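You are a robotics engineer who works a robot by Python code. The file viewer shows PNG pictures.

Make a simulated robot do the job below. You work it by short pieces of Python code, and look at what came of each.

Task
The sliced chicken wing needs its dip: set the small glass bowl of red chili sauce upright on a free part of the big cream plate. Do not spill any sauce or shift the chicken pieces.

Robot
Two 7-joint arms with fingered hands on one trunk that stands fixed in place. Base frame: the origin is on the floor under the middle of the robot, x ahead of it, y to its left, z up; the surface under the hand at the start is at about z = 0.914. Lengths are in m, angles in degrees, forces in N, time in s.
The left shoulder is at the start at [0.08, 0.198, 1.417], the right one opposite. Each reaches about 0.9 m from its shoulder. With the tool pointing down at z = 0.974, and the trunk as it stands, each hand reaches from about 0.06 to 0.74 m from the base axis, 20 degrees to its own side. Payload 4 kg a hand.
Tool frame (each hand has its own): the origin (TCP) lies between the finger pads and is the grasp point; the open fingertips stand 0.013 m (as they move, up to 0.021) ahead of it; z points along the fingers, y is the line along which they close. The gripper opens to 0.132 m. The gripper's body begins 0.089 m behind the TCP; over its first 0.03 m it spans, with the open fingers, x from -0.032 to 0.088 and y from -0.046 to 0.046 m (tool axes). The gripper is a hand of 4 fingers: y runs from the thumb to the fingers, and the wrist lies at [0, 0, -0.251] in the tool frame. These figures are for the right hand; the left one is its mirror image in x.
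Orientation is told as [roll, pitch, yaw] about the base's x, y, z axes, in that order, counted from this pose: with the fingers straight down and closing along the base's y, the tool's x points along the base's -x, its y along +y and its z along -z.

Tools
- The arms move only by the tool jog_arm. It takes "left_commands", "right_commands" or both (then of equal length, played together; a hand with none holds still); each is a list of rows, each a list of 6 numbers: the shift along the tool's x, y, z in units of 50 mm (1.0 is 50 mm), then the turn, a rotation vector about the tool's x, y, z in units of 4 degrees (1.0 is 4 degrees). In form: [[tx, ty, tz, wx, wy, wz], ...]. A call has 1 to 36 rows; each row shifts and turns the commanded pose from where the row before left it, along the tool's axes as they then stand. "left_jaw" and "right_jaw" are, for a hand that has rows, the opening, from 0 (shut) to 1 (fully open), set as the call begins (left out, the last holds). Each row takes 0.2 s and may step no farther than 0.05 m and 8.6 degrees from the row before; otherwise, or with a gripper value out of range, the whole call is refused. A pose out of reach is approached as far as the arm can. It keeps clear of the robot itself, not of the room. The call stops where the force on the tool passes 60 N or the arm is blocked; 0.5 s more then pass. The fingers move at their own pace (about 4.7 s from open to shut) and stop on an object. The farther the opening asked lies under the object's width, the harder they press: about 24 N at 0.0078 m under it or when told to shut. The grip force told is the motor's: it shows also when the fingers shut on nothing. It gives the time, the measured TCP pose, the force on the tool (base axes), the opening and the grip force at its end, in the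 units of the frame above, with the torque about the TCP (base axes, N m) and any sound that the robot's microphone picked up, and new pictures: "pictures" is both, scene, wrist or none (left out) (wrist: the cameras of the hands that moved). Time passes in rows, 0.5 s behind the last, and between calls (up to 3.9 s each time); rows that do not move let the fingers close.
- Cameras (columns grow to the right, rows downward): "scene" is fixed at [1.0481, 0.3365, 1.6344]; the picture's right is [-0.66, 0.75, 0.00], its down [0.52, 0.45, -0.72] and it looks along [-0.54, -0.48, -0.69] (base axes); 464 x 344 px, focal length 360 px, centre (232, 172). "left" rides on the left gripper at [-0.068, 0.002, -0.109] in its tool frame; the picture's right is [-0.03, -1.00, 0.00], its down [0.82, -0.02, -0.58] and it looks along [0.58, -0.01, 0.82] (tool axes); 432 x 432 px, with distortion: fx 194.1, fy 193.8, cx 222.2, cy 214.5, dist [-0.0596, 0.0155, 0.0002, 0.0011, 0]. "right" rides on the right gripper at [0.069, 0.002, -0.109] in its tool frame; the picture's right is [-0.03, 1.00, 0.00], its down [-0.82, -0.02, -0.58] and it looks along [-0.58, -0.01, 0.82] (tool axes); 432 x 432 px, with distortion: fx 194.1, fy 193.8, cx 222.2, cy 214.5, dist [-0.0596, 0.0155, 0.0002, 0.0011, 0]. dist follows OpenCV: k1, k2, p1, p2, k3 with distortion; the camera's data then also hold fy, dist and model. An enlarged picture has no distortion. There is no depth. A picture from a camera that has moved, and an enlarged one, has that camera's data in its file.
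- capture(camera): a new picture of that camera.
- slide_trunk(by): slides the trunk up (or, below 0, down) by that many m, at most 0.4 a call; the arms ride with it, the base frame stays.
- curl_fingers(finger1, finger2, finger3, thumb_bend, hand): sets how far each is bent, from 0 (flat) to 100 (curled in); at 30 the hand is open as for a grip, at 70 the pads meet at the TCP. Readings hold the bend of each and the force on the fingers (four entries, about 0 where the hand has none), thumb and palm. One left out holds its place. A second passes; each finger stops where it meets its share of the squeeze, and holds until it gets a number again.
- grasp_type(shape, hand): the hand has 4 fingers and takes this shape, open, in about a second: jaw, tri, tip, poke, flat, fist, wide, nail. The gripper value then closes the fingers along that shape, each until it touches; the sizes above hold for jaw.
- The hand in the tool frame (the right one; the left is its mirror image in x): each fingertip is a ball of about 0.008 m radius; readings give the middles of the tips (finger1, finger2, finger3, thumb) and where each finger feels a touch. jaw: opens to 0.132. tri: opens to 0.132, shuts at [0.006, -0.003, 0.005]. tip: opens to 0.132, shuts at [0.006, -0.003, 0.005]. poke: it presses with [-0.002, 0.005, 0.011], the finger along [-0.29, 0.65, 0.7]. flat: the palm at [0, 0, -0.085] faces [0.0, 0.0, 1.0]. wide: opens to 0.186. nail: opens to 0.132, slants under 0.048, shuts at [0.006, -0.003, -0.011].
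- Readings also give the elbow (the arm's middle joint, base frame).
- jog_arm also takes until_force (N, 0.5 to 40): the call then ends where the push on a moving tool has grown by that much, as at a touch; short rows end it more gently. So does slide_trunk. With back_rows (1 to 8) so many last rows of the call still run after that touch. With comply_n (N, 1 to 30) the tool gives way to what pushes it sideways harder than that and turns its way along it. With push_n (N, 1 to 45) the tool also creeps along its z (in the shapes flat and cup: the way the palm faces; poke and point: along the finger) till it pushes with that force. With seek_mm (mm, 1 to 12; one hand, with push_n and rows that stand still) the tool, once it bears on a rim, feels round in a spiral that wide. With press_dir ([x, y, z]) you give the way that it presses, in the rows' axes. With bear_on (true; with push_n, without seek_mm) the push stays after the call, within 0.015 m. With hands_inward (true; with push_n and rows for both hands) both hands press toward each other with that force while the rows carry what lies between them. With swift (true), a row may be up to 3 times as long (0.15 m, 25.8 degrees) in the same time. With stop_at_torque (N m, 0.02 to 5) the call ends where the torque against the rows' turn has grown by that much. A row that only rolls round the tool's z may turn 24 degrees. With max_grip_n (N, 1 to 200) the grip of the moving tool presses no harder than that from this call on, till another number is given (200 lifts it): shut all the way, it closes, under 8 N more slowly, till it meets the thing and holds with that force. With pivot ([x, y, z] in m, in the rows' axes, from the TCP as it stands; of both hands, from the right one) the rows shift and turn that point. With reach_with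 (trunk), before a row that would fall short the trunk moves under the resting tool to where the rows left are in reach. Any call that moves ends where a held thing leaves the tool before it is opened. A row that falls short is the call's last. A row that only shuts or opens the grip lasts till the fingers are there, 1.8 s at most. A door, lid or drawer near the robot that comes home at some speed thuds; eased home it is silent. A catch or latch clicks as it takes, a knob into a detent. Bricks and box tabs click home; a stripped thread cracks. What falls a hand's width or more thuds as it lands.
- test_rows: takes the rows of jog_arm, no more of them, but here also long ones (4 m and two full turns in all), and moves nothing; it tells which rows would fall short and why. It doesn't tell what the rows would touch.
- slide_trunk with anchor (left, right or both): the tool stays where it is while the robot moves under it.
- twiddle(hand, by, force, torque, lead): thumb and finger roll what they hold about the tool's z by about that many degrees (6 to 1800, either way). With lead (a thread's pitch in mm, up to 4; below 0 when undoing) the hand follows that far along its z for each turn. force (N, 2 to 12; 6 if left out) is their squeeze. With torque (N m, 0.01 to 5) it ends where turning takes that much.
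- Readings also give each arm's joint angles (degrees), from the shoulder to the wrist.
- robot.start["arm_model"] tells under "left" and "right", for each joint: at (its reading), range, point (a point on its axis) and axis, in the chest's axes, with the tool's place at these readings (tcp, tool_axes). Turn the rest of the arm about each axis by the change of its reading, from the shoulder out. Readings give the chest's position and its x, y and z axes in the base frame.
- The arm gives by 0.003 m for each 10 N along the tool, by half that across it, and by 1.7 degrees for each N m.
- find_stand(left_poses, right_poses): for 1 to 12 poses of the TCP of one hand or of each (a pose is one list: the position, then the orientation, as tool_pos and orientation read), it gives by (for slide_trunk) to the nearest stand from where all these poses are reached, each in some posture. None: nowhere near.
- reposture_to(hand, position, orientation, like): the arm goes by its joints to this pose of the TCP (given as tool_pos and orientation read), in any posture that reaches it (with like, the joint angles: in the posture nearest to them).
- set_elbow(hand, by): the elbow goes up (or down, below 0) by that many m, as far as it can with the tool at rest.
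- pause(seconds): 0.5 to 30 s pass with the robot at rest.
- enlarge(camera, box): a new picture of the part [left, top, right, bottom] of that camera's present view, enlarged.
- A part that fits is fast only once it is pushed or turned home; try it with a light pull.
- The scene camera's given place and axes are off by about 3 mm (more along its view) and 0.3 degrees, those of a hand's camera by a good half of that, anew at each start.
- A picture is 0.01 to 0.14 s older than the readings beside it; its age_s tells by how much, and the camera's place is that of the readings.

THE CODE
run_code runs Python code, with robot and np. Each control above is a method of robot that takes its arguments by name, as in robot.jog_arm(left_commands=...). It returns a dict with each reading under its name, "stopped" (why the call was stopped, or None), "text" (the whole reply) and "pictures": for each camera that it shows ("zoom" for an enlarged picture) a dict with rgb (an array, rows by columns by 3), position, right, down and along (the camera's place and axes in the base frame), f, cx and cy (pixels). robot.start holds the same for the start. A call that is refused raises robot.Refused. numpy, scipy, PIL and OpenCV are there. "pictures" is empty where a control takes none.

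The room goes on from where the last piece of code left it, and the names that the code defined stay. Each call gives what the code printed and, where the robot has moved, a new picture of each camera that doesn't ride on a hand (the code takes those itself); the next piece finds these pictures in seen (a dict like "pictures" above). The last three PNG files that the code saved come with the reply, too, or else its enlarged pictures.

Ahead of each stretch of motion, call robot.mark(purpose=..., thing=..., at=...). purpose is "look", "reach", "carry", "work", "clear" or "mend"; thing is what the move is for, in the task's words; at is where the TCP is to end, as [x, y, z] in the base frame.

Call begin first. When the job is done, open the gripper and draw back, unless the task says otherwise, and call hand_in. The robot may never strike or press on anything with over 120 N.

Request:
begin()

```text
The code runs in /workdir/runs/start0.
clock: 0.0
left_tool_pos: [0.6165, 0.1542, 1.1507]
left_orientation: [0.0, 0.0, 0.0]
left_ft_force: [-0.1, 0.1, -0.7]
left_ft_torque: [-0.01, -0.01, 0.0]
left_gripper_width: 0.1318
left_grip_force: 0.0
left_shape: jaw
left_bend: [30.0, 30.0, 30.0, 30.0]
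left_finger forces: [0.0, 0.0, 0.1, 0.0, 0.0, 0.0]
left_fingertips: [[-0.0182, 0.0739, 0.0047], [0.0181, 0.0739, 0.0049], [0.0176, -0.0741, 0.0047], [-0.0184, -0.0737, 0.0053]]
left_joint angles: [-4.7, 27.9, 58.4, 31.6, 107.1, 162.5, -158.2]
left_elbow: [0.3301, 0.1754, 1.2928]
right_tool_pos: [0.4692, -0.4191, 1.1501]
right_orientation: [0.0, 0.1, -0.1]
right_ft_force: [0.0, -0.6, 0.0]
right_ft_torque: [0.01, 0.02, -0.01]
right_gripper_width: 0.1318
right_grip_force: 0.1
right_shape: jaw
right_bend: [30.0, 30.0, 30.0, 30.0]
right_finger forces: [0.1, 0.1, 0.0, 0.0, 0.0, 0.0]
right_fingertips: [[0.0179, 0.074, 0.0054], [-0.0182, 0.0737, 0.0054], [-0.0172, -0.0735, 0.0047], [0.0181, -0.0737, 0.0048]]
right_joint angles: [29.7, -2.7, 94.9, 25.9, 105.8, 163.9, -13.9]
right_elbow: [0.217, -0.2763, 1.2906]
trunk travel left (down, up): [-0.826, 0.014]
chest position: [0.0045, -0.0007, 1.4173]
chest axes: [[1.0, 0.0, -0.0028], [0.0, 1.0, 0.0007], [0.0028, -0.0007, 1.0]]
at 0 s; pictures: scene
```

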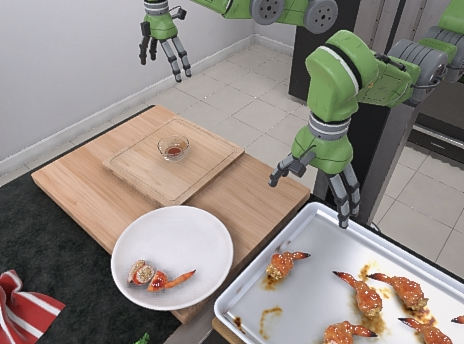

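```python
from PIL import Image
import cv2
def save(p,name,s=1):
    im=Image.fromarray(np.asarray(p['rgb']).astype(np.uint8))
    if s!=1: im=im.resize((int(im.width*s),int(im.height*s)),Image.LANCZOS)
    im.save(name)
print(robot.start.keys())
S=robot.start['pictures']['scene']
print({k:v for k,v in S.items() if k!='rgb'})
z1=robot.enlarge(camera='scene',box=[144,120,204,180])
print(z1['text']); Z1=z1['pictures']['zoom']
print({k:v for k,v in Z1.items() if k!='rgb'},Z1['rgb'].shape)
z2=robot.enlarge(camera='scene',box=[100,190,245,325]); Z2=z2['pictures']['zoom']
print({k:v for k,v in Z2.items() if k!='rgb'},Z2['rgb'].shape)
r=robot.capture(camera='right'); R0=r['pictures']['right']
print({k:v for k,v in R0.items() if k!='rgb'})
save(Z1,'z1.png');save(Z2,'z2.png');save(R0,'r0.png',2)
```

```text
dict_keys(['stopped', 'text', 'clock', 'left_tool_pos', 'left_orientation', 'left_ft_force', 'left_ft_torque', 'left_gripper_width', 'left_grip_force', 'left_shape', 'left_bend', 'left_finger forces', 'left_fingertips', 'left_joint angles', 'left_elbow', 'right_tool_pos', 'right_orientation', 'right_ft_force', 'right_ft_torque', 'right_gripper_width', 'right_grip_force', 'right_shape', 'right_bend', 'right_finger forces', 'right_fingertips', 'right_joint angles', 'right_elbow', 'trunk travel left (down, up)', 'chest position', 'chest axes', 'pictures', 'arm_model'])
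{'position': array([1.0481, 0.3365, 1.6344]), 'right': array([-0.658,  0.753,  0.   ]), 'down': array([ 0.5198,  0.4541, -0.7236]), 'along': array([-0.5449, -0.4761, -0.6902]), 'f': 359.9, 'cx': 232.0, 'cy': 172.0, 'age_s': 0.103}
5.73 times; it has an f, cx and cy of its own
{'position': array([1.0481, 0.3365, 1.6344]), 'right': array([-0.658,  0.753,  0.   ]), 'down': array([ 0.5198,  0.4541, -0.7236]), 'along': array([-0.5449, -0.4761, -0.6902]), 'f': 2063.3, 'cx': 564.5, 'cy': 298.1, 'age_s': 0.103} (344, 464, 3)
{'position': array([1.0481, 0.3365, 1.6344]), 'right': array([-0.658,  0.753,  0.   ]), 'down': array([ 0.5198,  0.4541, -0.7236]), 'along': array([-0.5449, -0.4761, -0.6902]), 'f': 917.0, 'cx': 383.6, 'cy': -45.9, 'age_s': 0.103} (344, 464, 3)
{'position': array([ 0.4005, -0.4187,  1.2597]), 'right': array([2.590e-02, 9.997e-01, 9.000e-04]), 'down': array([ 0.8165, -0.0217,  0.5769]), 'along': array([ 0.5767, -0.0141, -0.8168]), 'f': 194.1, 'cx': 222.2, 'cy': 214.5, 'fy': 193.8, 'dist': array([-0.0596,  0.0155,  0.0002,  0.0011,  0.    ]), 'model': 'radial', 'age_s': 0.014}
at 0 s; pictures: z1.png, z2.png, r0.png
```

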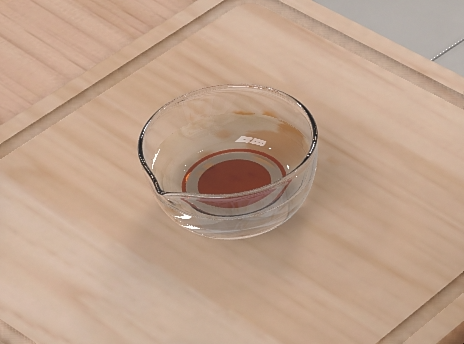

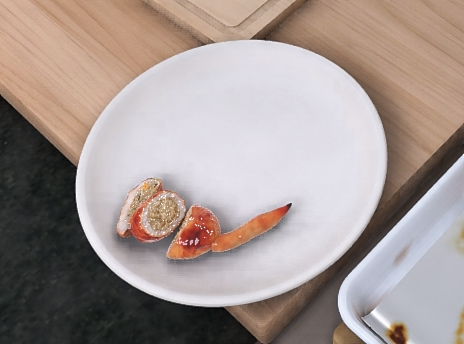

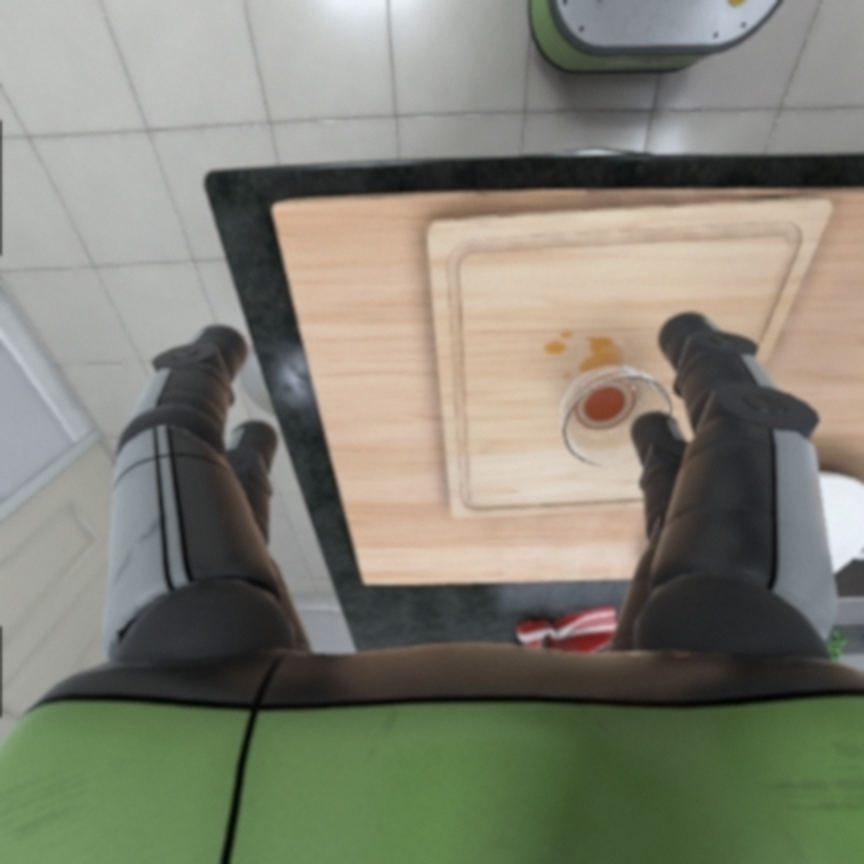

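```python
L0=robot.capture(camera='left')['pictures']['left']
ZR=robot.enlarge(camera='right',box=[265,160,355,250])['pictures']['zoom']
print({k:v for k,v in ZR.items() if k!='rgb'},ZR['rgb'].shape)
print({k:v for k,v in L0.items() if k!='rgb'})
save(L0,'l0.png',2);save(ZR,'zr.png',2);save(S,'s.png',3)
print(robot.start['arm_model'])
```

```text
{'position': array([ 0.4005, -0.4187,  1.2597]), 'right': array([2.590e-02, 9.997e-01, 9.000e-04]), 'down': array([ 0.8165, -0.0217,  0.5769]), 'along': array([ 0.5767, -0.0141, -0.8168]), 'f': 895.6, 'cx': -198.0, 'cy': 261.5, 'age_s': 0.014} (432, 432, 3)
{'position': array([0.685 , 0.1537, 1.2602]), 'right': array([ 0.025 , -0.9997, -0.0023]), 'down': array([-0.8158, -0.0218,  0.5779]), 'along': array([-0.5777, -0.0126, -0.8162]), 'f': 194.1, 'cx': 222.2, 'cy': 214.5, 'fy': 193.8, 'dist': array([-0.0596,  0.0155,  0.0002,  0.0011,  0.    ]), 'model': 'radial', 'age_s': 0.026}
{'left': {'at': [-4.69, 27.87, 58.37, 31.6, 107.08, 162.54, -158.23], 'range': [[-107.0, 107.0], [-66.0, 124.0], [-26.0, 95.0], [2.0, 147.0], [-164.0, 164.0], [-164.0, 164.0], [-172.0, 172.0]], 'point': [[0.0757, 0.1986, 0.1003], [0.076, 0.1986, 0.0002], [0.1547, 0.192, -0.148], [0.324, 0.1782, -0.1226], [0.4268, 0.1697, -0.1085], [0.6093, 0.1548, -0.0111], [0.6097, 0.1547, -0.0811]], 'axis': [[-0.0028, 0.0007, 1.0], [-0.0817, -0.9967, 0.0005], [-0.0817, -0.9967, 0.0005], [-0.0817, -0.9967, 0.0005], [-0.8799, 0.0719, -0.4696], [-0.8067, 0.3216, 0.4958], [-0.005, 0.001, 1.0]], 'slides': [False, False, False, False, False, False, False], 'tcp': [0.6106, 0.1546, -0.2624], 'tool_axes': [[-1.0, -0.0002, -0.005], [-0.0002, 1.0, -0.001], [0.005, -0.001, -1.0]]}, 'right': {'at': [29.72, -2.69, 94.94, 25.91, 105.8, 163.95, -13.95], 'range': [[-107.0, 107.0], [-66.0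, 124.0], [-26.0, 95.0], [2.0, 147.0], [-164.0, 164.0], [-164.0, 164.0], [-172.0, 172.0]], 'point': [[0.0757, -0.1964, 0.1005], [0.076, -0.1965, 0.0005], [0.0696, -0.1927, -0.1673], [0.214, -0.2752, -0.1242], [0.3035, -0.3263, -0.1096], [0.4621, -0.4169, -0.0112], [0.4624, -0.4169, -0.0812]], 'axis': [[0.0028, -0.0007, -1.0], [-0.4958, -0.8685, -0.0008], [-0.4958, -0.8685, -0.0008], [-0.4958, -0.8685, -0.0008], [0.7644, -0.4368, 0.4743], [0.8427, -0.2092, -0.4961], [0.0046, -0.0008, -1.0]], 'slides': [False, False, False, False, False, False, False], 'tcp': [0.4633, -0.4171, -0.2626], 'tool_axes': [[-1.0, 0.0001, -0.0046], [0.0001, 1.0, -0.0008], [0.0046, -0.0008, -1.0]]}}
at 0 s; pictures: l0.png, zr.png, s.png
```

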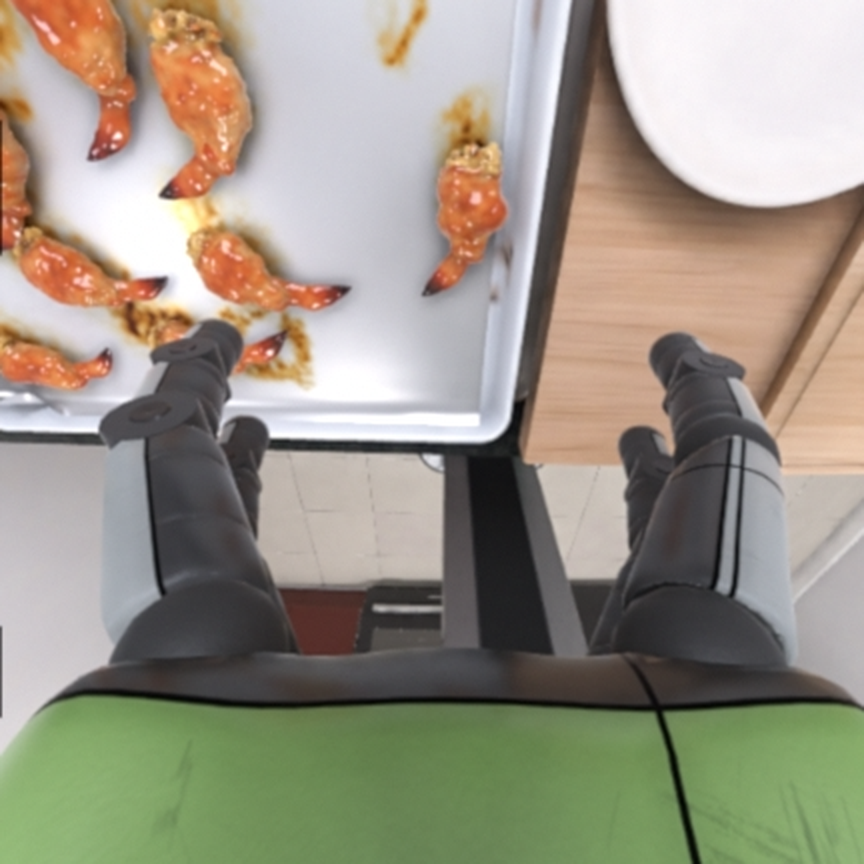

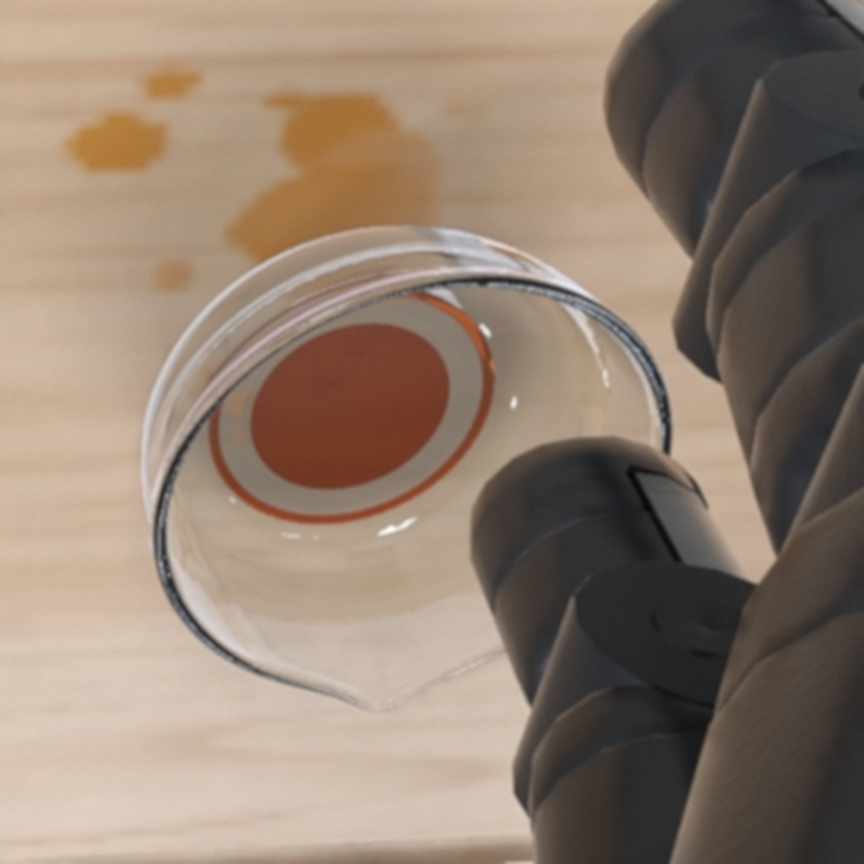

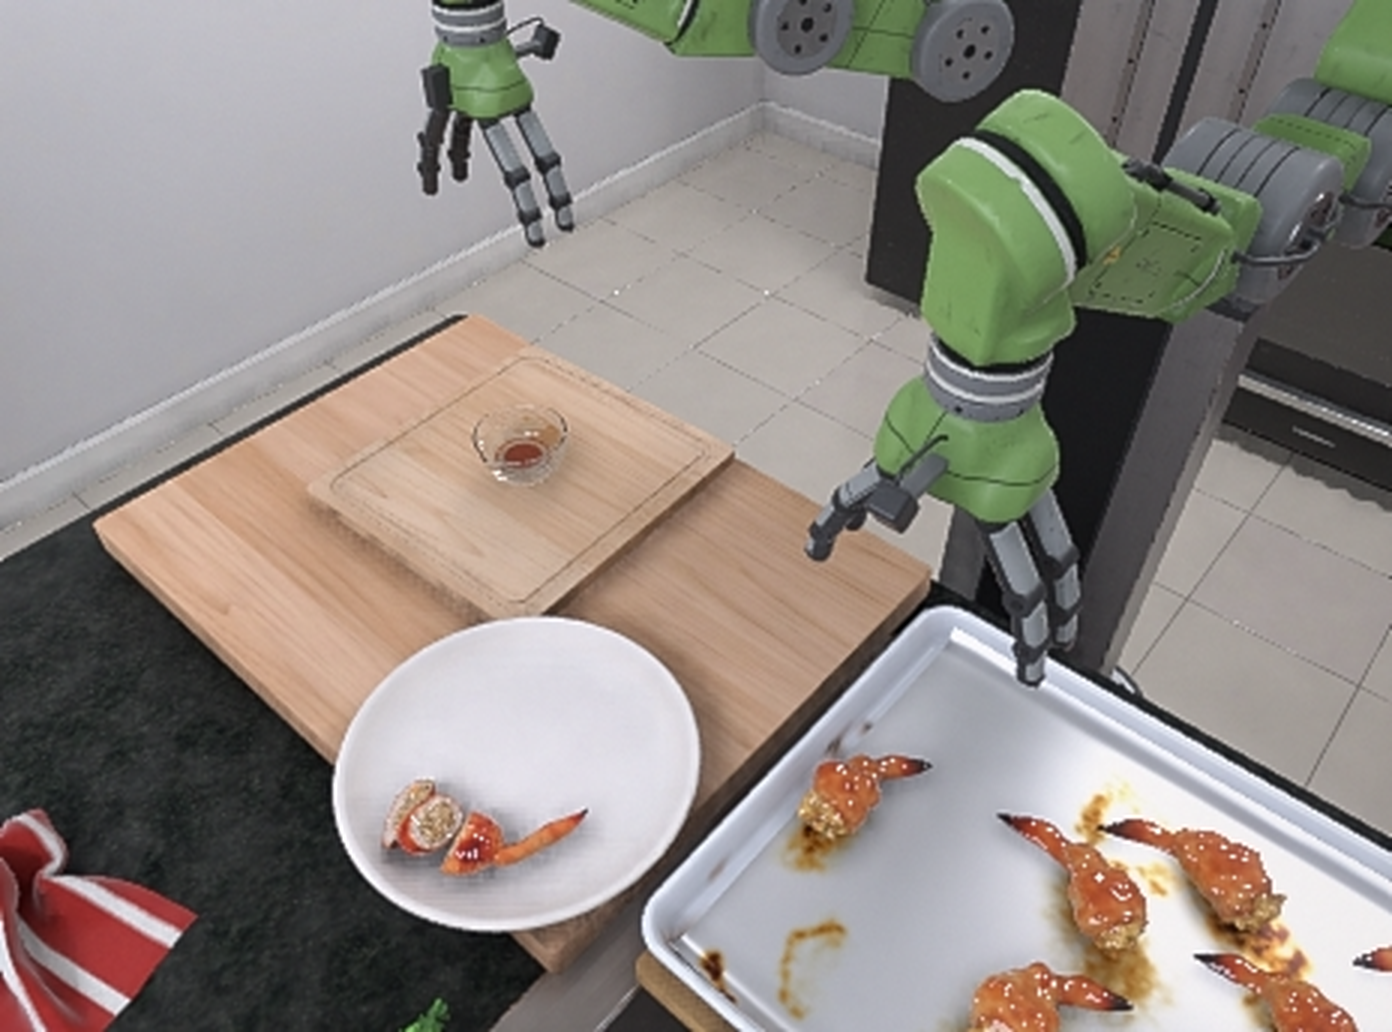

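```python
from scipy.optimize import least_squares
def ray(c,u,v):
    if 'dist' in c:
        K=np.array([[c['f'],0,c['cx']],[0,c.get('fy',c['f']),c['cy']],[0,0,1]])
        x,y=cv2.undistortPoints(np.array([[[u,v]]],float),K,np.array(c['dist']))[0,0]
    else:
        x=(u-c['cx'])/c['f'];y=(v-c['cy'])/c['f']
    d=np.array(c['along'])+x*np.array(c['right'])+y*np.array(c['down'])
    return np.array(c['position']),d/np.linalg.norm(d)
def onz(c,u,v,z):
    o,d=ray(c,u,v);return o+d*(z-o[2])/d[2]
def tri(*obs):
    A=np.zeros((3,3));b=np.zeros(3);rs=[]
    for c,u,v in obs:
        o,d=ray(c,u,v);M=np.eye(3)-np.outer(d,d);A+=M;b+=M@o;rs.append((o,M))
    p=np.linalg.solve(A,b)
    return p.round(4),[round(np.linalg.norm(M@(p-o)),4) for o,M in rs]
def proj(c,P):
    P=np.atleast_2d(P)-np.array(c['position'])
    x=P@c['right'];y=P@c['down'];z=P@c['along'];x=x/z;y=y/z
    if 'dist' in c:
        k1,k2,p1,p2,k3=c['dist'];r2=x*x+y*y;k=1+k1*r2+k2*r2*r2+k3*r2**3
        x,y=x*k+2*p1*x*y+p2*(r2+2*x*x),y*k+p1*(r2+2*y*y)+2*p2*x*y
    return np.c_[c['cx']+c['f']*x,c['cy']+c.get('fy',c['f'])*y]
print('spout',tri((Z1,160,193),(ZR,380/2,708/2)))
print('sauce',tri((Z1,234.5,183),(ZR,350/2,406/2)))
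print('small board c1',tri((S,521/3,343/3),(R0,428/2,222/2)))
print('small board c2',tri((S,735/3,451/3),(R0,832/2,200/2)))
print('small board c3',tri((S,306/3,489/3),(R0,452/2,517/2)))
print('big c1',tri((S,469/3,315/3),(R0,273/2,203/2)))
print('big c2',tri((S,93/3,524/3),(R0,362/2,583/2)))
print('big c3',tri((S,931/3,570/3),(L0,526/2,462/2)))
print('wing tip',tri((S,931/3,766/3),(L0,423/2,295/2)))
save(Z1,'z1.png',3);save(Z2,'z2.png',3)
```

```text
spout (array([ 0.6241, -0.2814,  1.0092]), [np.float64(0.0012), np.float64(0.0012)])
sauce (array([ 0.5759, -0.2878,  0.9809]), [np.float64(0.0014), np.float64(0.0014)])
small board c1 (array([ 0.4396, -0.4351,  0.9692]), [np.float64(0.0069), np.float64(0.0069)])
small board c2 (array([ 0.4253, -0.1563,  0.9649]), [np.float64(0.0014), np.float64(0.0014)])
small board c3 (array([ 0.7291, -0.4189,  0.9652]), [np.float64(0.0006), np.float64(0.0006)])
big c1 (array([ 0.4241, -0.5457,  0.948 ]), [np.float64(0.0057), np.float64(0.0057)])
big c2 (array([ 0.8772, -0.5444,  0.9491]), [np.float64(0.0006), np.float64(0.0006)])
big c3 (array([0.4205, 0.0615, 0.945 ]), [np.float64(0.0007), np.float64(0.0007)])
wing tip (array([0.5936, 0.1699, 0.9469]), [np.float64(0.0008), np.float64(0.0008)])
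at 0 s; pictures: z1.png, z2.png
```

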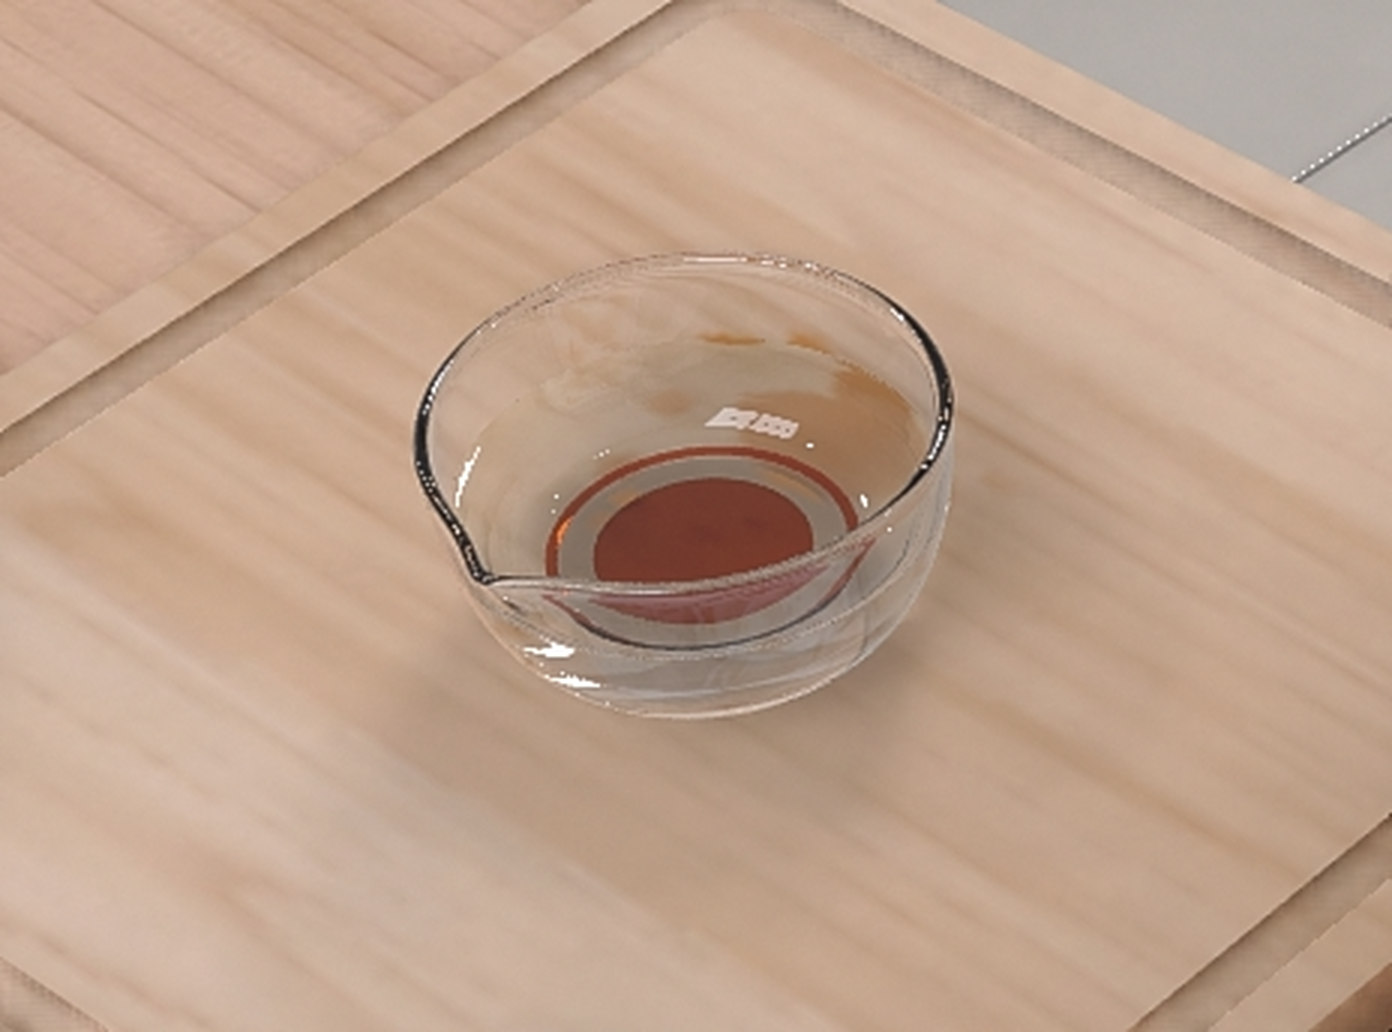

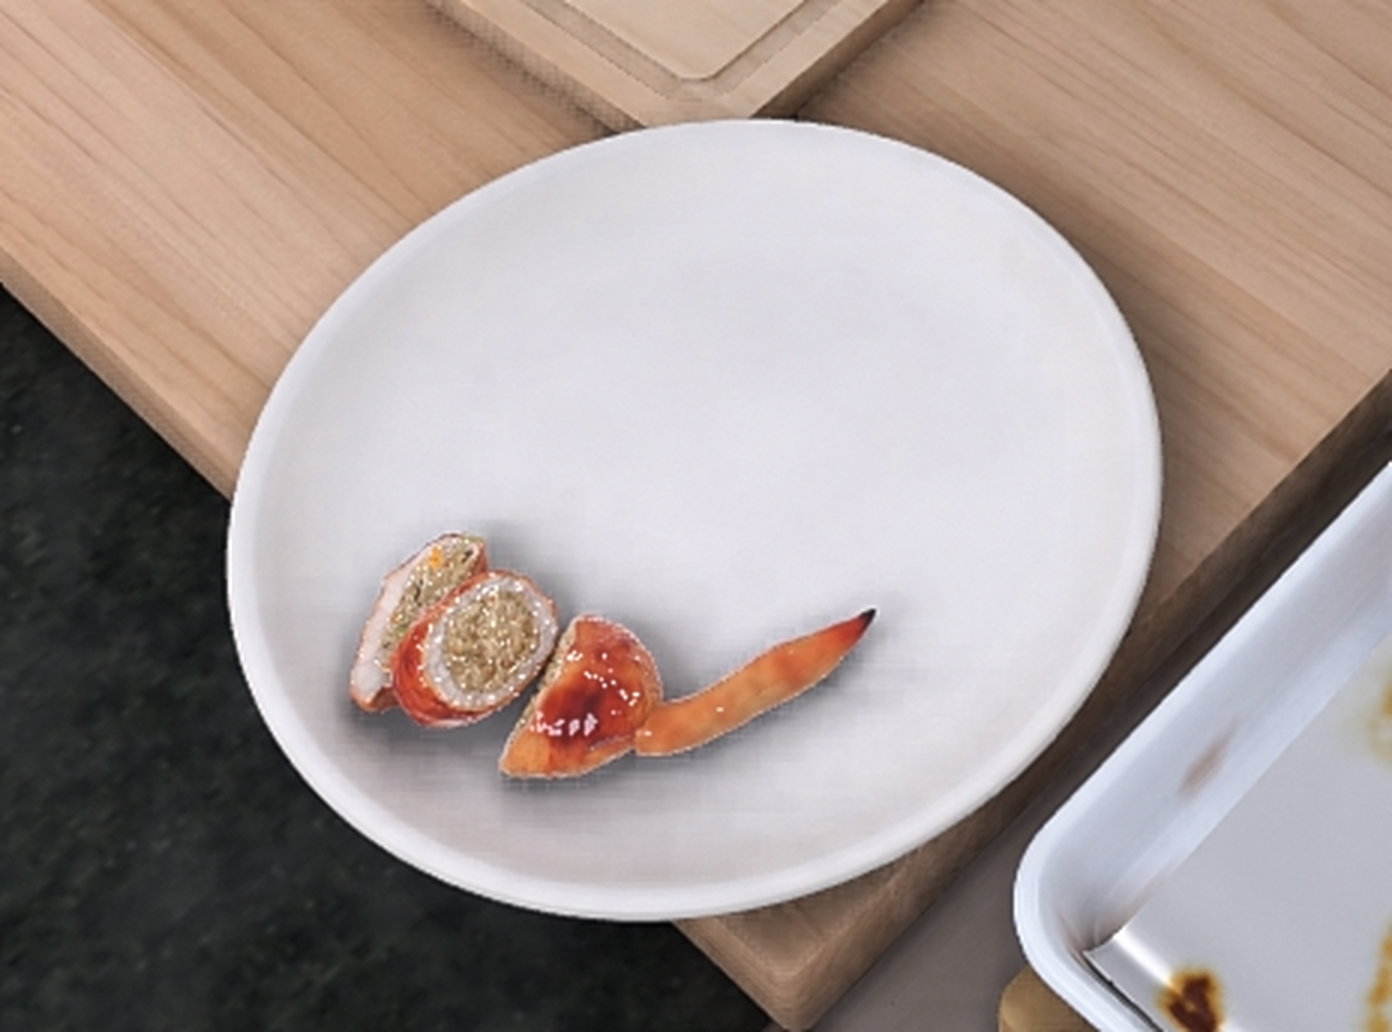

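```python
def fitc(obs,x0):
    def f(p):
        return [np.linalg.norm(onz(c,u,v,p[2])[:2]-p[:2])-p[3] for c,u,v in obs]
    s=least_squares(f,x0);return s.x.round(4),np.round(s.fun,4)
o=[(Z1,u/3,v/3) for u,v in [(414,450),(440,372),(500,315),(600,268),(720,252),(820,263),(900,303),(945,360),(953,410),(930,477),(860,535),(760,578)]]
o+=[(ZR,u/2,v/2) for u,v in [(152,540),(170,605),(220,655),(175,450),(250,362),(370,295),(480,274),(580,293),(645,345),(671,420)]]
print('bowl rim',fitc(o,[.58,-.29,1.01,.04]))
o=[(Z2,u/3,v/3) for u,v in [(227,570),(262,440),(340,305),(480,190),(640,128),(760,119),(900,146),(1050,235),(1140,370),(1162,480),(1130,630),(1020,775),(860,875),(660,921),(480,896),(340,808),(255,690)]]
o+=[(L0,u/2,v/2) for u,v in [(607,10),(617,80),(650,150),(700,193),(770,208),(830,197),(860,184)]]
o+=[(R0,u/2,v/2) for u,v in [(825,472),(860,481)]]
pl=fitc(o,[.75,-.05,.97,.13]);print('plate rim',pl)
def top(c,z,xr,yr,s=2500):
    xs=np.arange(xr[1],xr[0],-1/s);ys=np.arange(yr[1],yr[0],-1/s)
    X,Y=np.meshgrid(xs,ys,indexing='ij')
    uv=proj(c,np.c_[X.ravel(),Y.ravel(),np.full(X.size,z)]).astype(np.float32).reshape(*X.shape,2)
    im=cv2.remap(np.asarray(c['rgb']).astype(np.uint8),uv[...,0],uv[...,1],cv2.INTER_CUBIC)
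    for x in np.arange(np.ceil(xr[0]/.05)*.05,xr[1],.05):
        r=int((xr[1]-x)*s);cv2.line(im,(0,r),(im.shape[1],r),(0,150,255),1);cv2.putText(im,'%.2f'%x,(2,r-2),0,.5,(0,0,255),1)
    for y in np.arange(np.ceil(yr[0]/.05)*.05,yr[1],.05):
        r=int((yr[1]-y)*s);cv2.line(im,(r,0),(r,im.shape[0]),(0,150,255),1);cv2.putText(im,'%.2f'%y,(r+2,14),0,.5,(0,0,255),1)
    return im
Image.fromarray(top(Z2,.957,(.6,.95),(-.22,.13))).save('top.png')
g=cv2.GaussianBlur(np.asarray(Z2['rgb']).astype(np.float32),(0,0),1.5)
Image.fromarray(np.clip((g-195)*6,0,255).astype(np.uint8)).resize((1392,1032)).save('c.png')
```

```text
bowl rim (array([ 0.5765, -0.2872,  1.0096,  0.0424]), array([ 0.0014,  0.0006,  0.0002,  0.0002, -0.0003,  0.0001, -0.0006,
       -0.001 , -0.001 , -0.0002, -0.0006,  0.0001, -0.0003, -0.0006,
       -0.001 , -0.0002, -0.0003,  0.0002,  0.0009,  0.0011,  0.0009,
        0.0005]))
plate rim (array([ 0.7973, -0.0513,  0.9727,  0.1301]), array([ 0.0004, -0.0027, -0.0012,  0.0006,  0.0025,  0.0017, -0.0003,
       -0.0017, -0.0014,  0.0001,  0.0013,  0.001 ,  0.0007,  0.0012,
        0.0011, -0.0006, -0.0005, -0.0017, -0.0013, -0.0012, -0.001 ,
       -0.0004,  0.0005,  0.0001,  0.0007,  0.0021]))
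at 0 s; pictures: top.png, c.png
```

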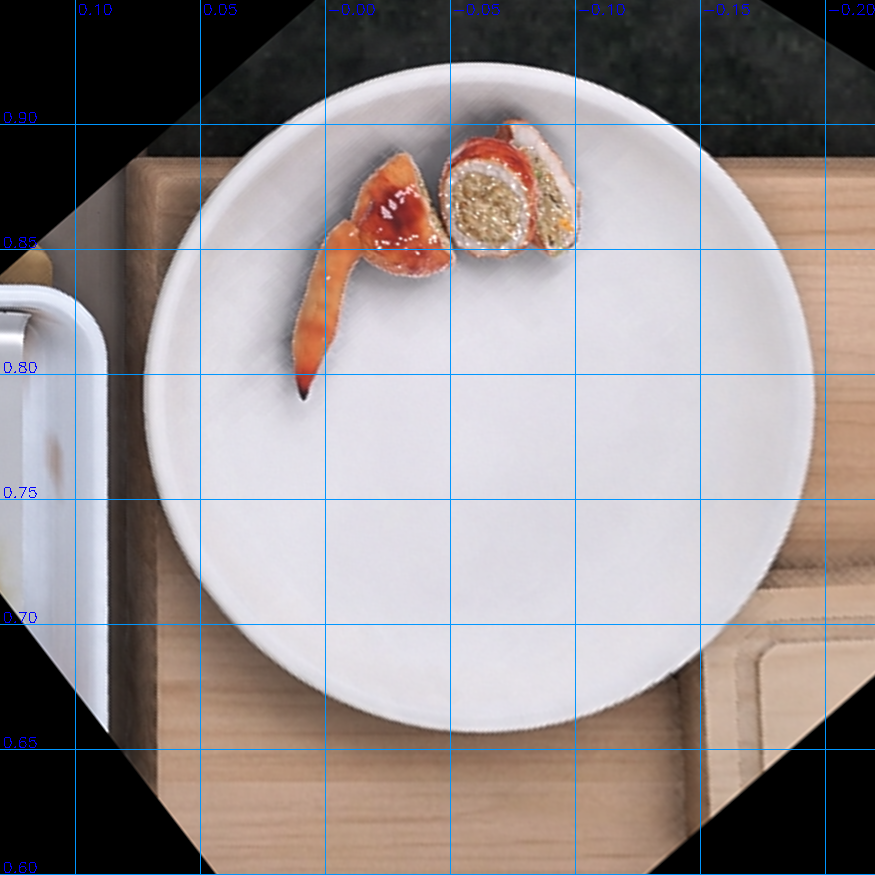

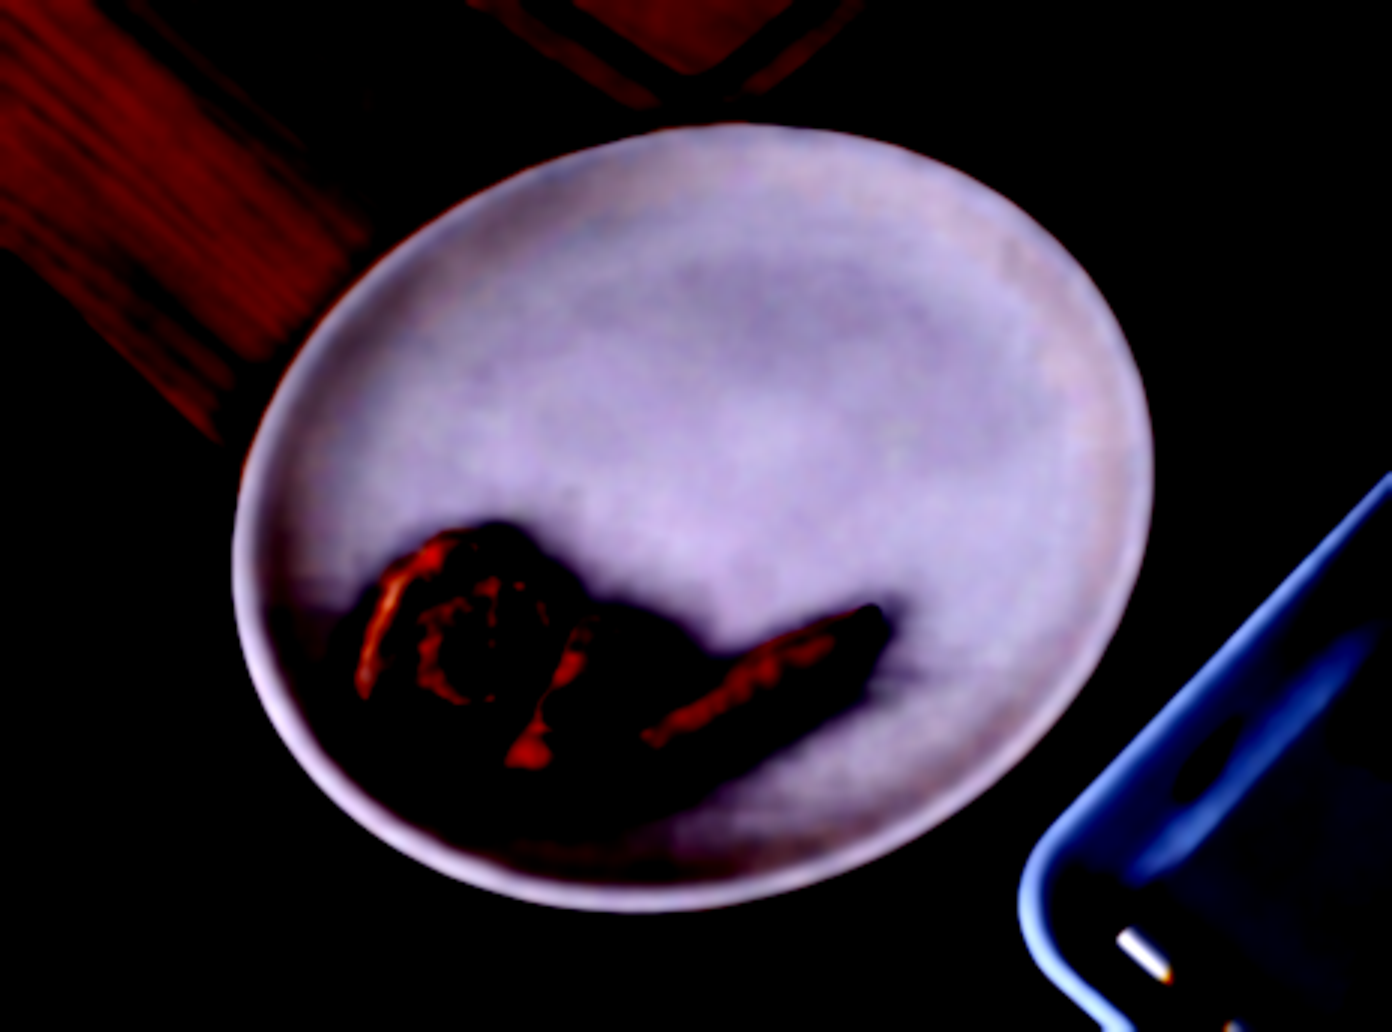

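```python
from scipy.spatial.transform import Rotation as Rot, Slerp
B=np.diag([-1.,1,-1])
def RM(o): return Rot.from_euler('xyz',o,degrees=True).as_matrix()@B
def rows_from(p0,R0_,poses):
    rows=[];p=np.array(p0,float);R=R0_
    for q,Q in poses:
        t=R.T@(np.array(q)-p)/.05;w=Rot.from_matrix(R.T@Q).as_rotvec(degrees=True)/4
        rows.append([float(a) for a in np.r_[t,w]]);p=np.array(q);R=Q
    return rows
st=robot.start
p0=np.array(st['right_tool_pos']);Rs=RM(st['right_orientation'])
print(RM([0,-20,0])[:,2])
for tilt in (10,15,18,20,22,25,30):
    ps=[([.575,-.287,1.06],RM([0,-tilt,5])),([.575,-.287,.998],RM([0,-tilt,5])),([.575,-.287,1.05],RM([0,-tilt,5])),([.762,-.072,1.04],RM([0,-tilt,12])),([.762,-.072,.98],RM([0,-tilt,12]))]
    print(tilt,robot.test_rows(right_commands=rows_from(p0,Rs,ps))['text'])
print(np.linalg.norm(onz(Z2,760/3,255/3,.955)[:2]-pl[0][:2]))
def ov(c,circs,s):
    im=np.array(Image.fromarray(np.asarray(c['rgb']).astype(np.uint8)).resize((c['rgb'].shape[1]*s,c['rgb'].shape[0]*s),Image.LANCZOS))
    a=np.linspace(0,2*np.pi,90)
    for (x,y,z,r),col in circs:
        uv=proj(c,np.c_[x+r*np.cos(a),y+r*np.sin(a),np.full(90,z)])*s
        for u,v in uv: cv2.circle(im,(int(u),int(v)),1,col,-1)
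    return im
cs=[((.5765,-.2872,1.0096,.0424),(0,0,255)),((.5765,-.2872,.99,.040),(0,200,0)),((.5765,-.2872,.978,.036),(255,0,255)),((.5765,-.2872,.966,.025),(0,255,255))]
Image.fromarray(ov(Z1,cs,3)).save('a.png');Image.fromarray(ov(ZR,cs,2)).save('b.png')
```

```text
[ 0.34202014  0.         -0.93969262]
10 right hand would fall short: row 4, 5 (row 4: the arm is stretched; short by 0.017 m and 0.0 degrees; the last pose is in reach with the trunk moved by -0.2 m; with reach_with the robot looks for a place from which the rows are in reach)
right fingertips at the last pose, as now bent (base frame): [[0.729, -0.001, 0.974], [0.764, 0.006, 0.98], [0.795, -0.139, 0.98], [0.76, -0.146, 0.974]]
15 right hand would fall short: row 5 (row 5: the arm is stretched; short by 0.03 m and 0.0 degrees; the last pose is in reach with the trunk moved by -0.05 m; with reach_with the robot looks for a place from which the rows are in reach)
right fingertips at the last pose, as now bent (base frame): [[0.73, -0.001, 0.973], [0.764, 0.006, 0.982], [0.795, -0.139, 0.982], [0.761, -0.146, 0.973]]
18 every row is in reach
right fingertips at the last pose, as now bent (base frame): [[0.73, -0.001, 0.972], [0.764, 0.006, 0.983], [0.795, -0.139, 0.983], [0.761, -0.146, 0.972]]
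20 every row is in reach
right fingertips at the last pose, as now bent (base frame): [[0.73, -0.001, 0.971], [0.764, 0.006, 0.984], [0.795, -0.139, 0.984], [0.762, -0.146, 0.971]]
22 every row is in reach
right fingertips at the last pose, as now bent (base frame): [[0.731, -0.001, 0.971], [0.764, 0.006, 0.984], [0.795, -0.139, 0.984], [0.762, -0.146, 0.971]]
25 every row is in reach
right fingertips at the last pose, as now bent (base frame): [[0.731, -0.001, 0.97], [0.763, 0.006, 0.985], [0.794, -0.139, 0.985], [0.763, -0.146, 0.97]]
30 every row is in reach
right fingertips at the last pose, as now bent (base frame): [[0.733, -0.001, 0.969], [0.763, 0.006, 0.987], [0.794, -0.139, 0.987], [0.764, -0.145, 0.969]]
0.09131885703574505
at 0 s; pictures: scene, a.png, b.png
```

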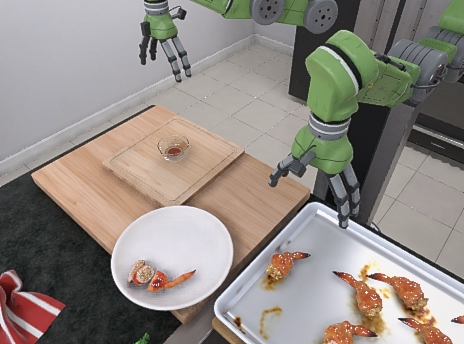

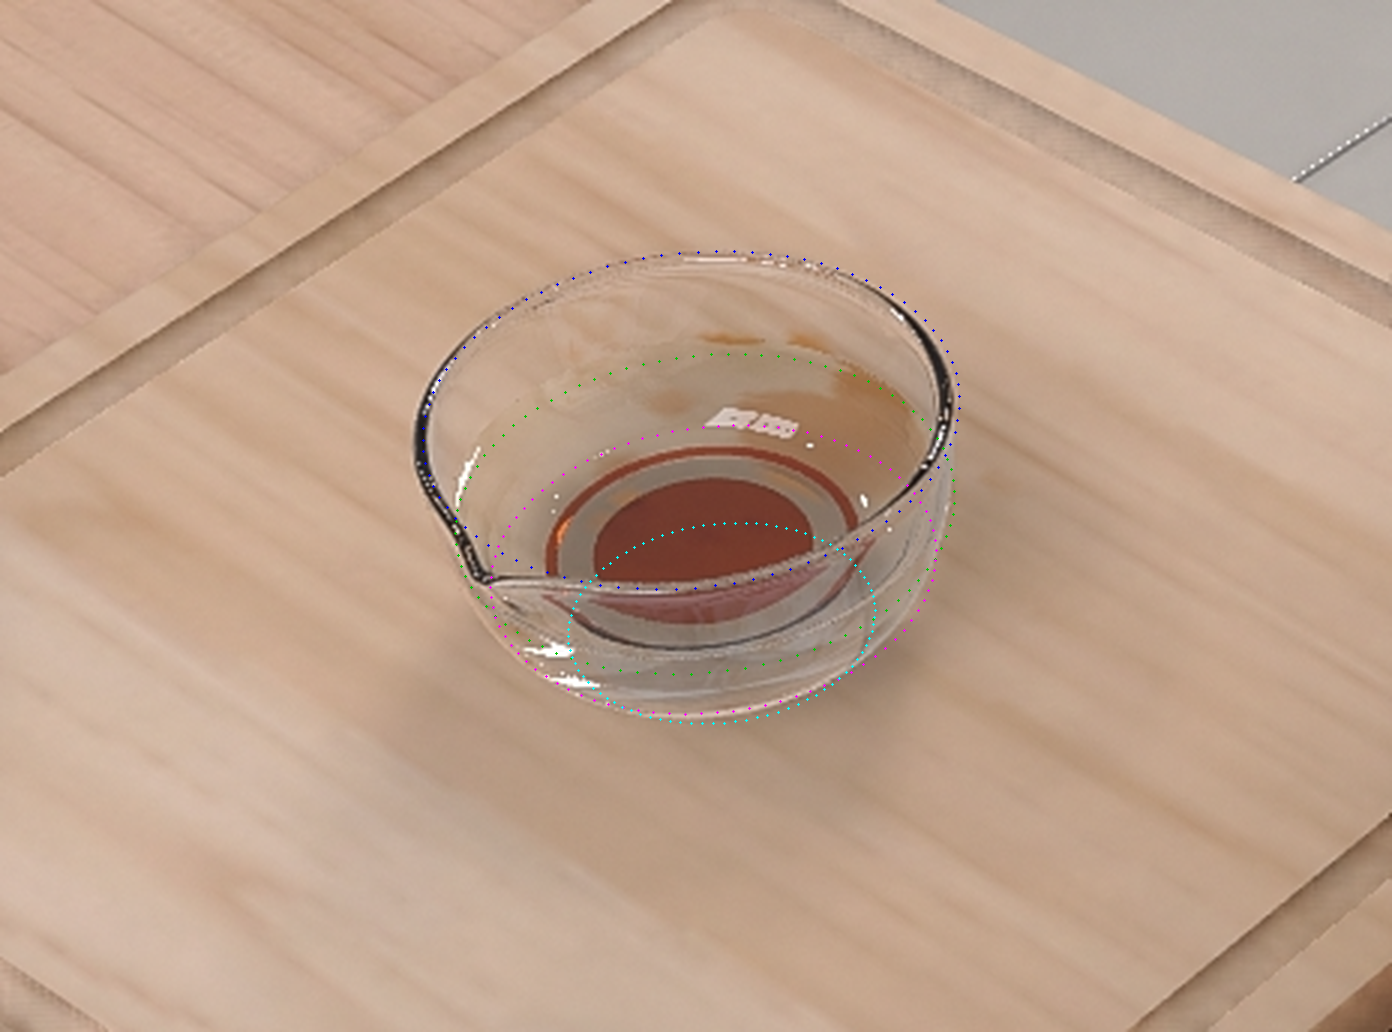

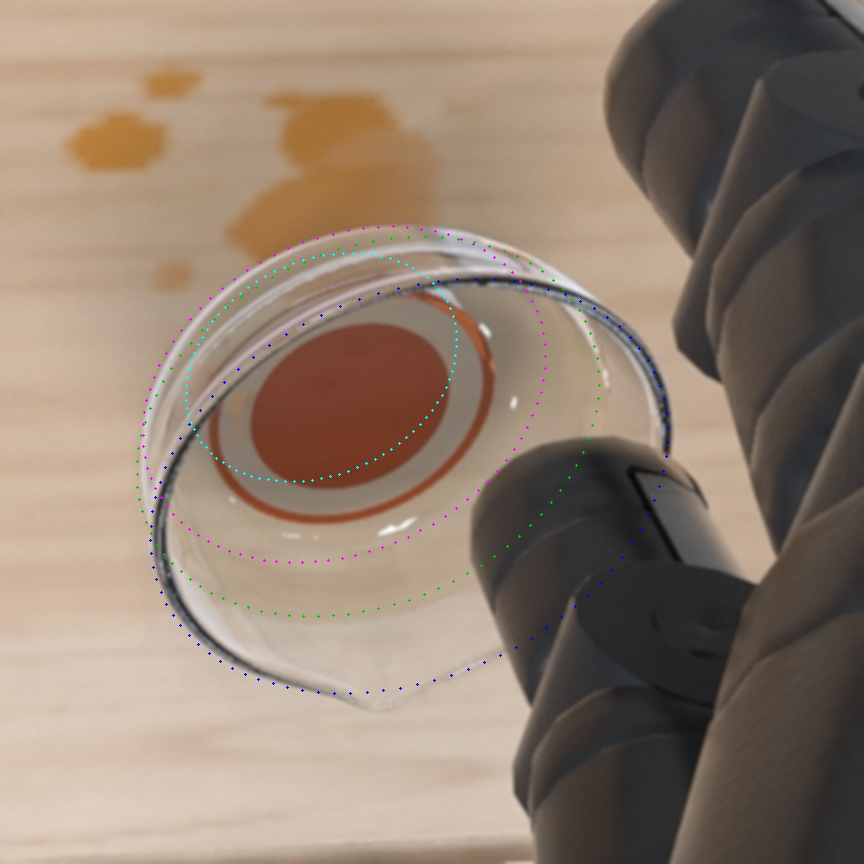

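```python
def ease(n): 
    t=np.arange(1,n+1)/n;return t*t*(3-2*t)
def bez(P,t):
    P=[np.array(p,float) for p in P]
    while len(P)>1: P=[a*(1-t)+b*t for a,b in zip(P[:-1],P[1:])]
    return P[0]
cur=[p0.copy(),Rs.copy()]
def plan(ctrl,R1,n):
    sl=Slerp([0,1],Rot.from_matrix([cur[1],R1]))
    ps=[(bez([cur[0]]+list(ctrl),t),sl(t).as_matrix()) for t in ease(n)]
    return rows_from(cur[0],cur[1],ps),ps
def show(r):
    print('stopped',r['stopped'])
    print('\n'.join(l for l in r['text'].split('\n') if not l.startswith('left_')))
def go(ctrl,R1,n,**k):
    rows,ps=plan(ctrl,R1,n)
    r=robot.jog_arm(right_commands=rows,**k);cur[0],cur[1]=ps[-1];show(r);return r
Rg=RM([0,-22,6]);G=np.array([.576,-.2872,.997])
pre=G-.06*Rg[:,2]
print(robot.test_rows(right_commands=plan([pre-.05*Rg[:,2],pre],Rg,10)[0])['text'])
robot.mark(purpose='reach',thing='small glass bowl of red chili sauce',at=G.tolist())
r=go([pre-.05*Rg[:,2],pre],Rg,10,right_jaw=.85,pictures='wrist')
R1=r['pictures']['right']
uv=proj(R1,[.5765,-.2872,1.0])[0];print(uv)
ZR1=robot.enlarge(camera='right',box=[int(uv[0]-75),int(uv[1]-75),int(uv[0]+75),int(uv[1]+75)])['pictures']['zoom']
save(R1,'r1.png',2);Image.fromarray(ov(ZR1,cs,2)).save('b.png')
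```

```text
every row is in reach
right fingertips at the last pose, as now bent (base frame): [[0.53, -0.216, 1.043], [0.563, -0.213, 1.057], [0.579, -0.36, 1.057], [0.546, -0.363, 1.043]]
stopped None
clock: 3.0
right_tool_pos: [0.5524, -0.2886, 1.054]
right_orientation: [-0.3, -21.9, 6.2]
right_ft_force: [0.2, 0.4, -0.1]
right_ft_torque: [0.0, 0.0, 0.0]
right_gripper_width: 0.1107
right_grip_force: 0.1
right_shape: jaw
right_bend: [36.0, 36.0, 36.0, 37.0]
right_finger forces: [0.0, 0.0, 0.1, 0.1, 0.1, 0.1]
right_fingertips: [[0.0174, 0.0646, 0.0054], [-0.0172, 0.0633, 0.0052], [-0.0182, -0.0635, 0.0041], [0.0182, -0.0643, 0.0047]]
right_joint angles: [14.9, -9.5, 53.0, 80.1, 141.6, 128.6, 26.0]
right_elbow: [0.1922, -0.2247, 1.1503]
right joints allow a turn about the tool's z of: [150.0, -210.0]
trunk travel left (down, up): [-0.826, 0.014]
chest position: [0.0041, -0.0002, 1.4125]
chest axes: [[1.0, 0.0, -0.0027], [0.0, 1.0, 0.0004], [0.0027, -0.0004, 1.0]]
[223.76122135 171.32346892]
at 3 s; pictures: scene, r1.png, b.png
```

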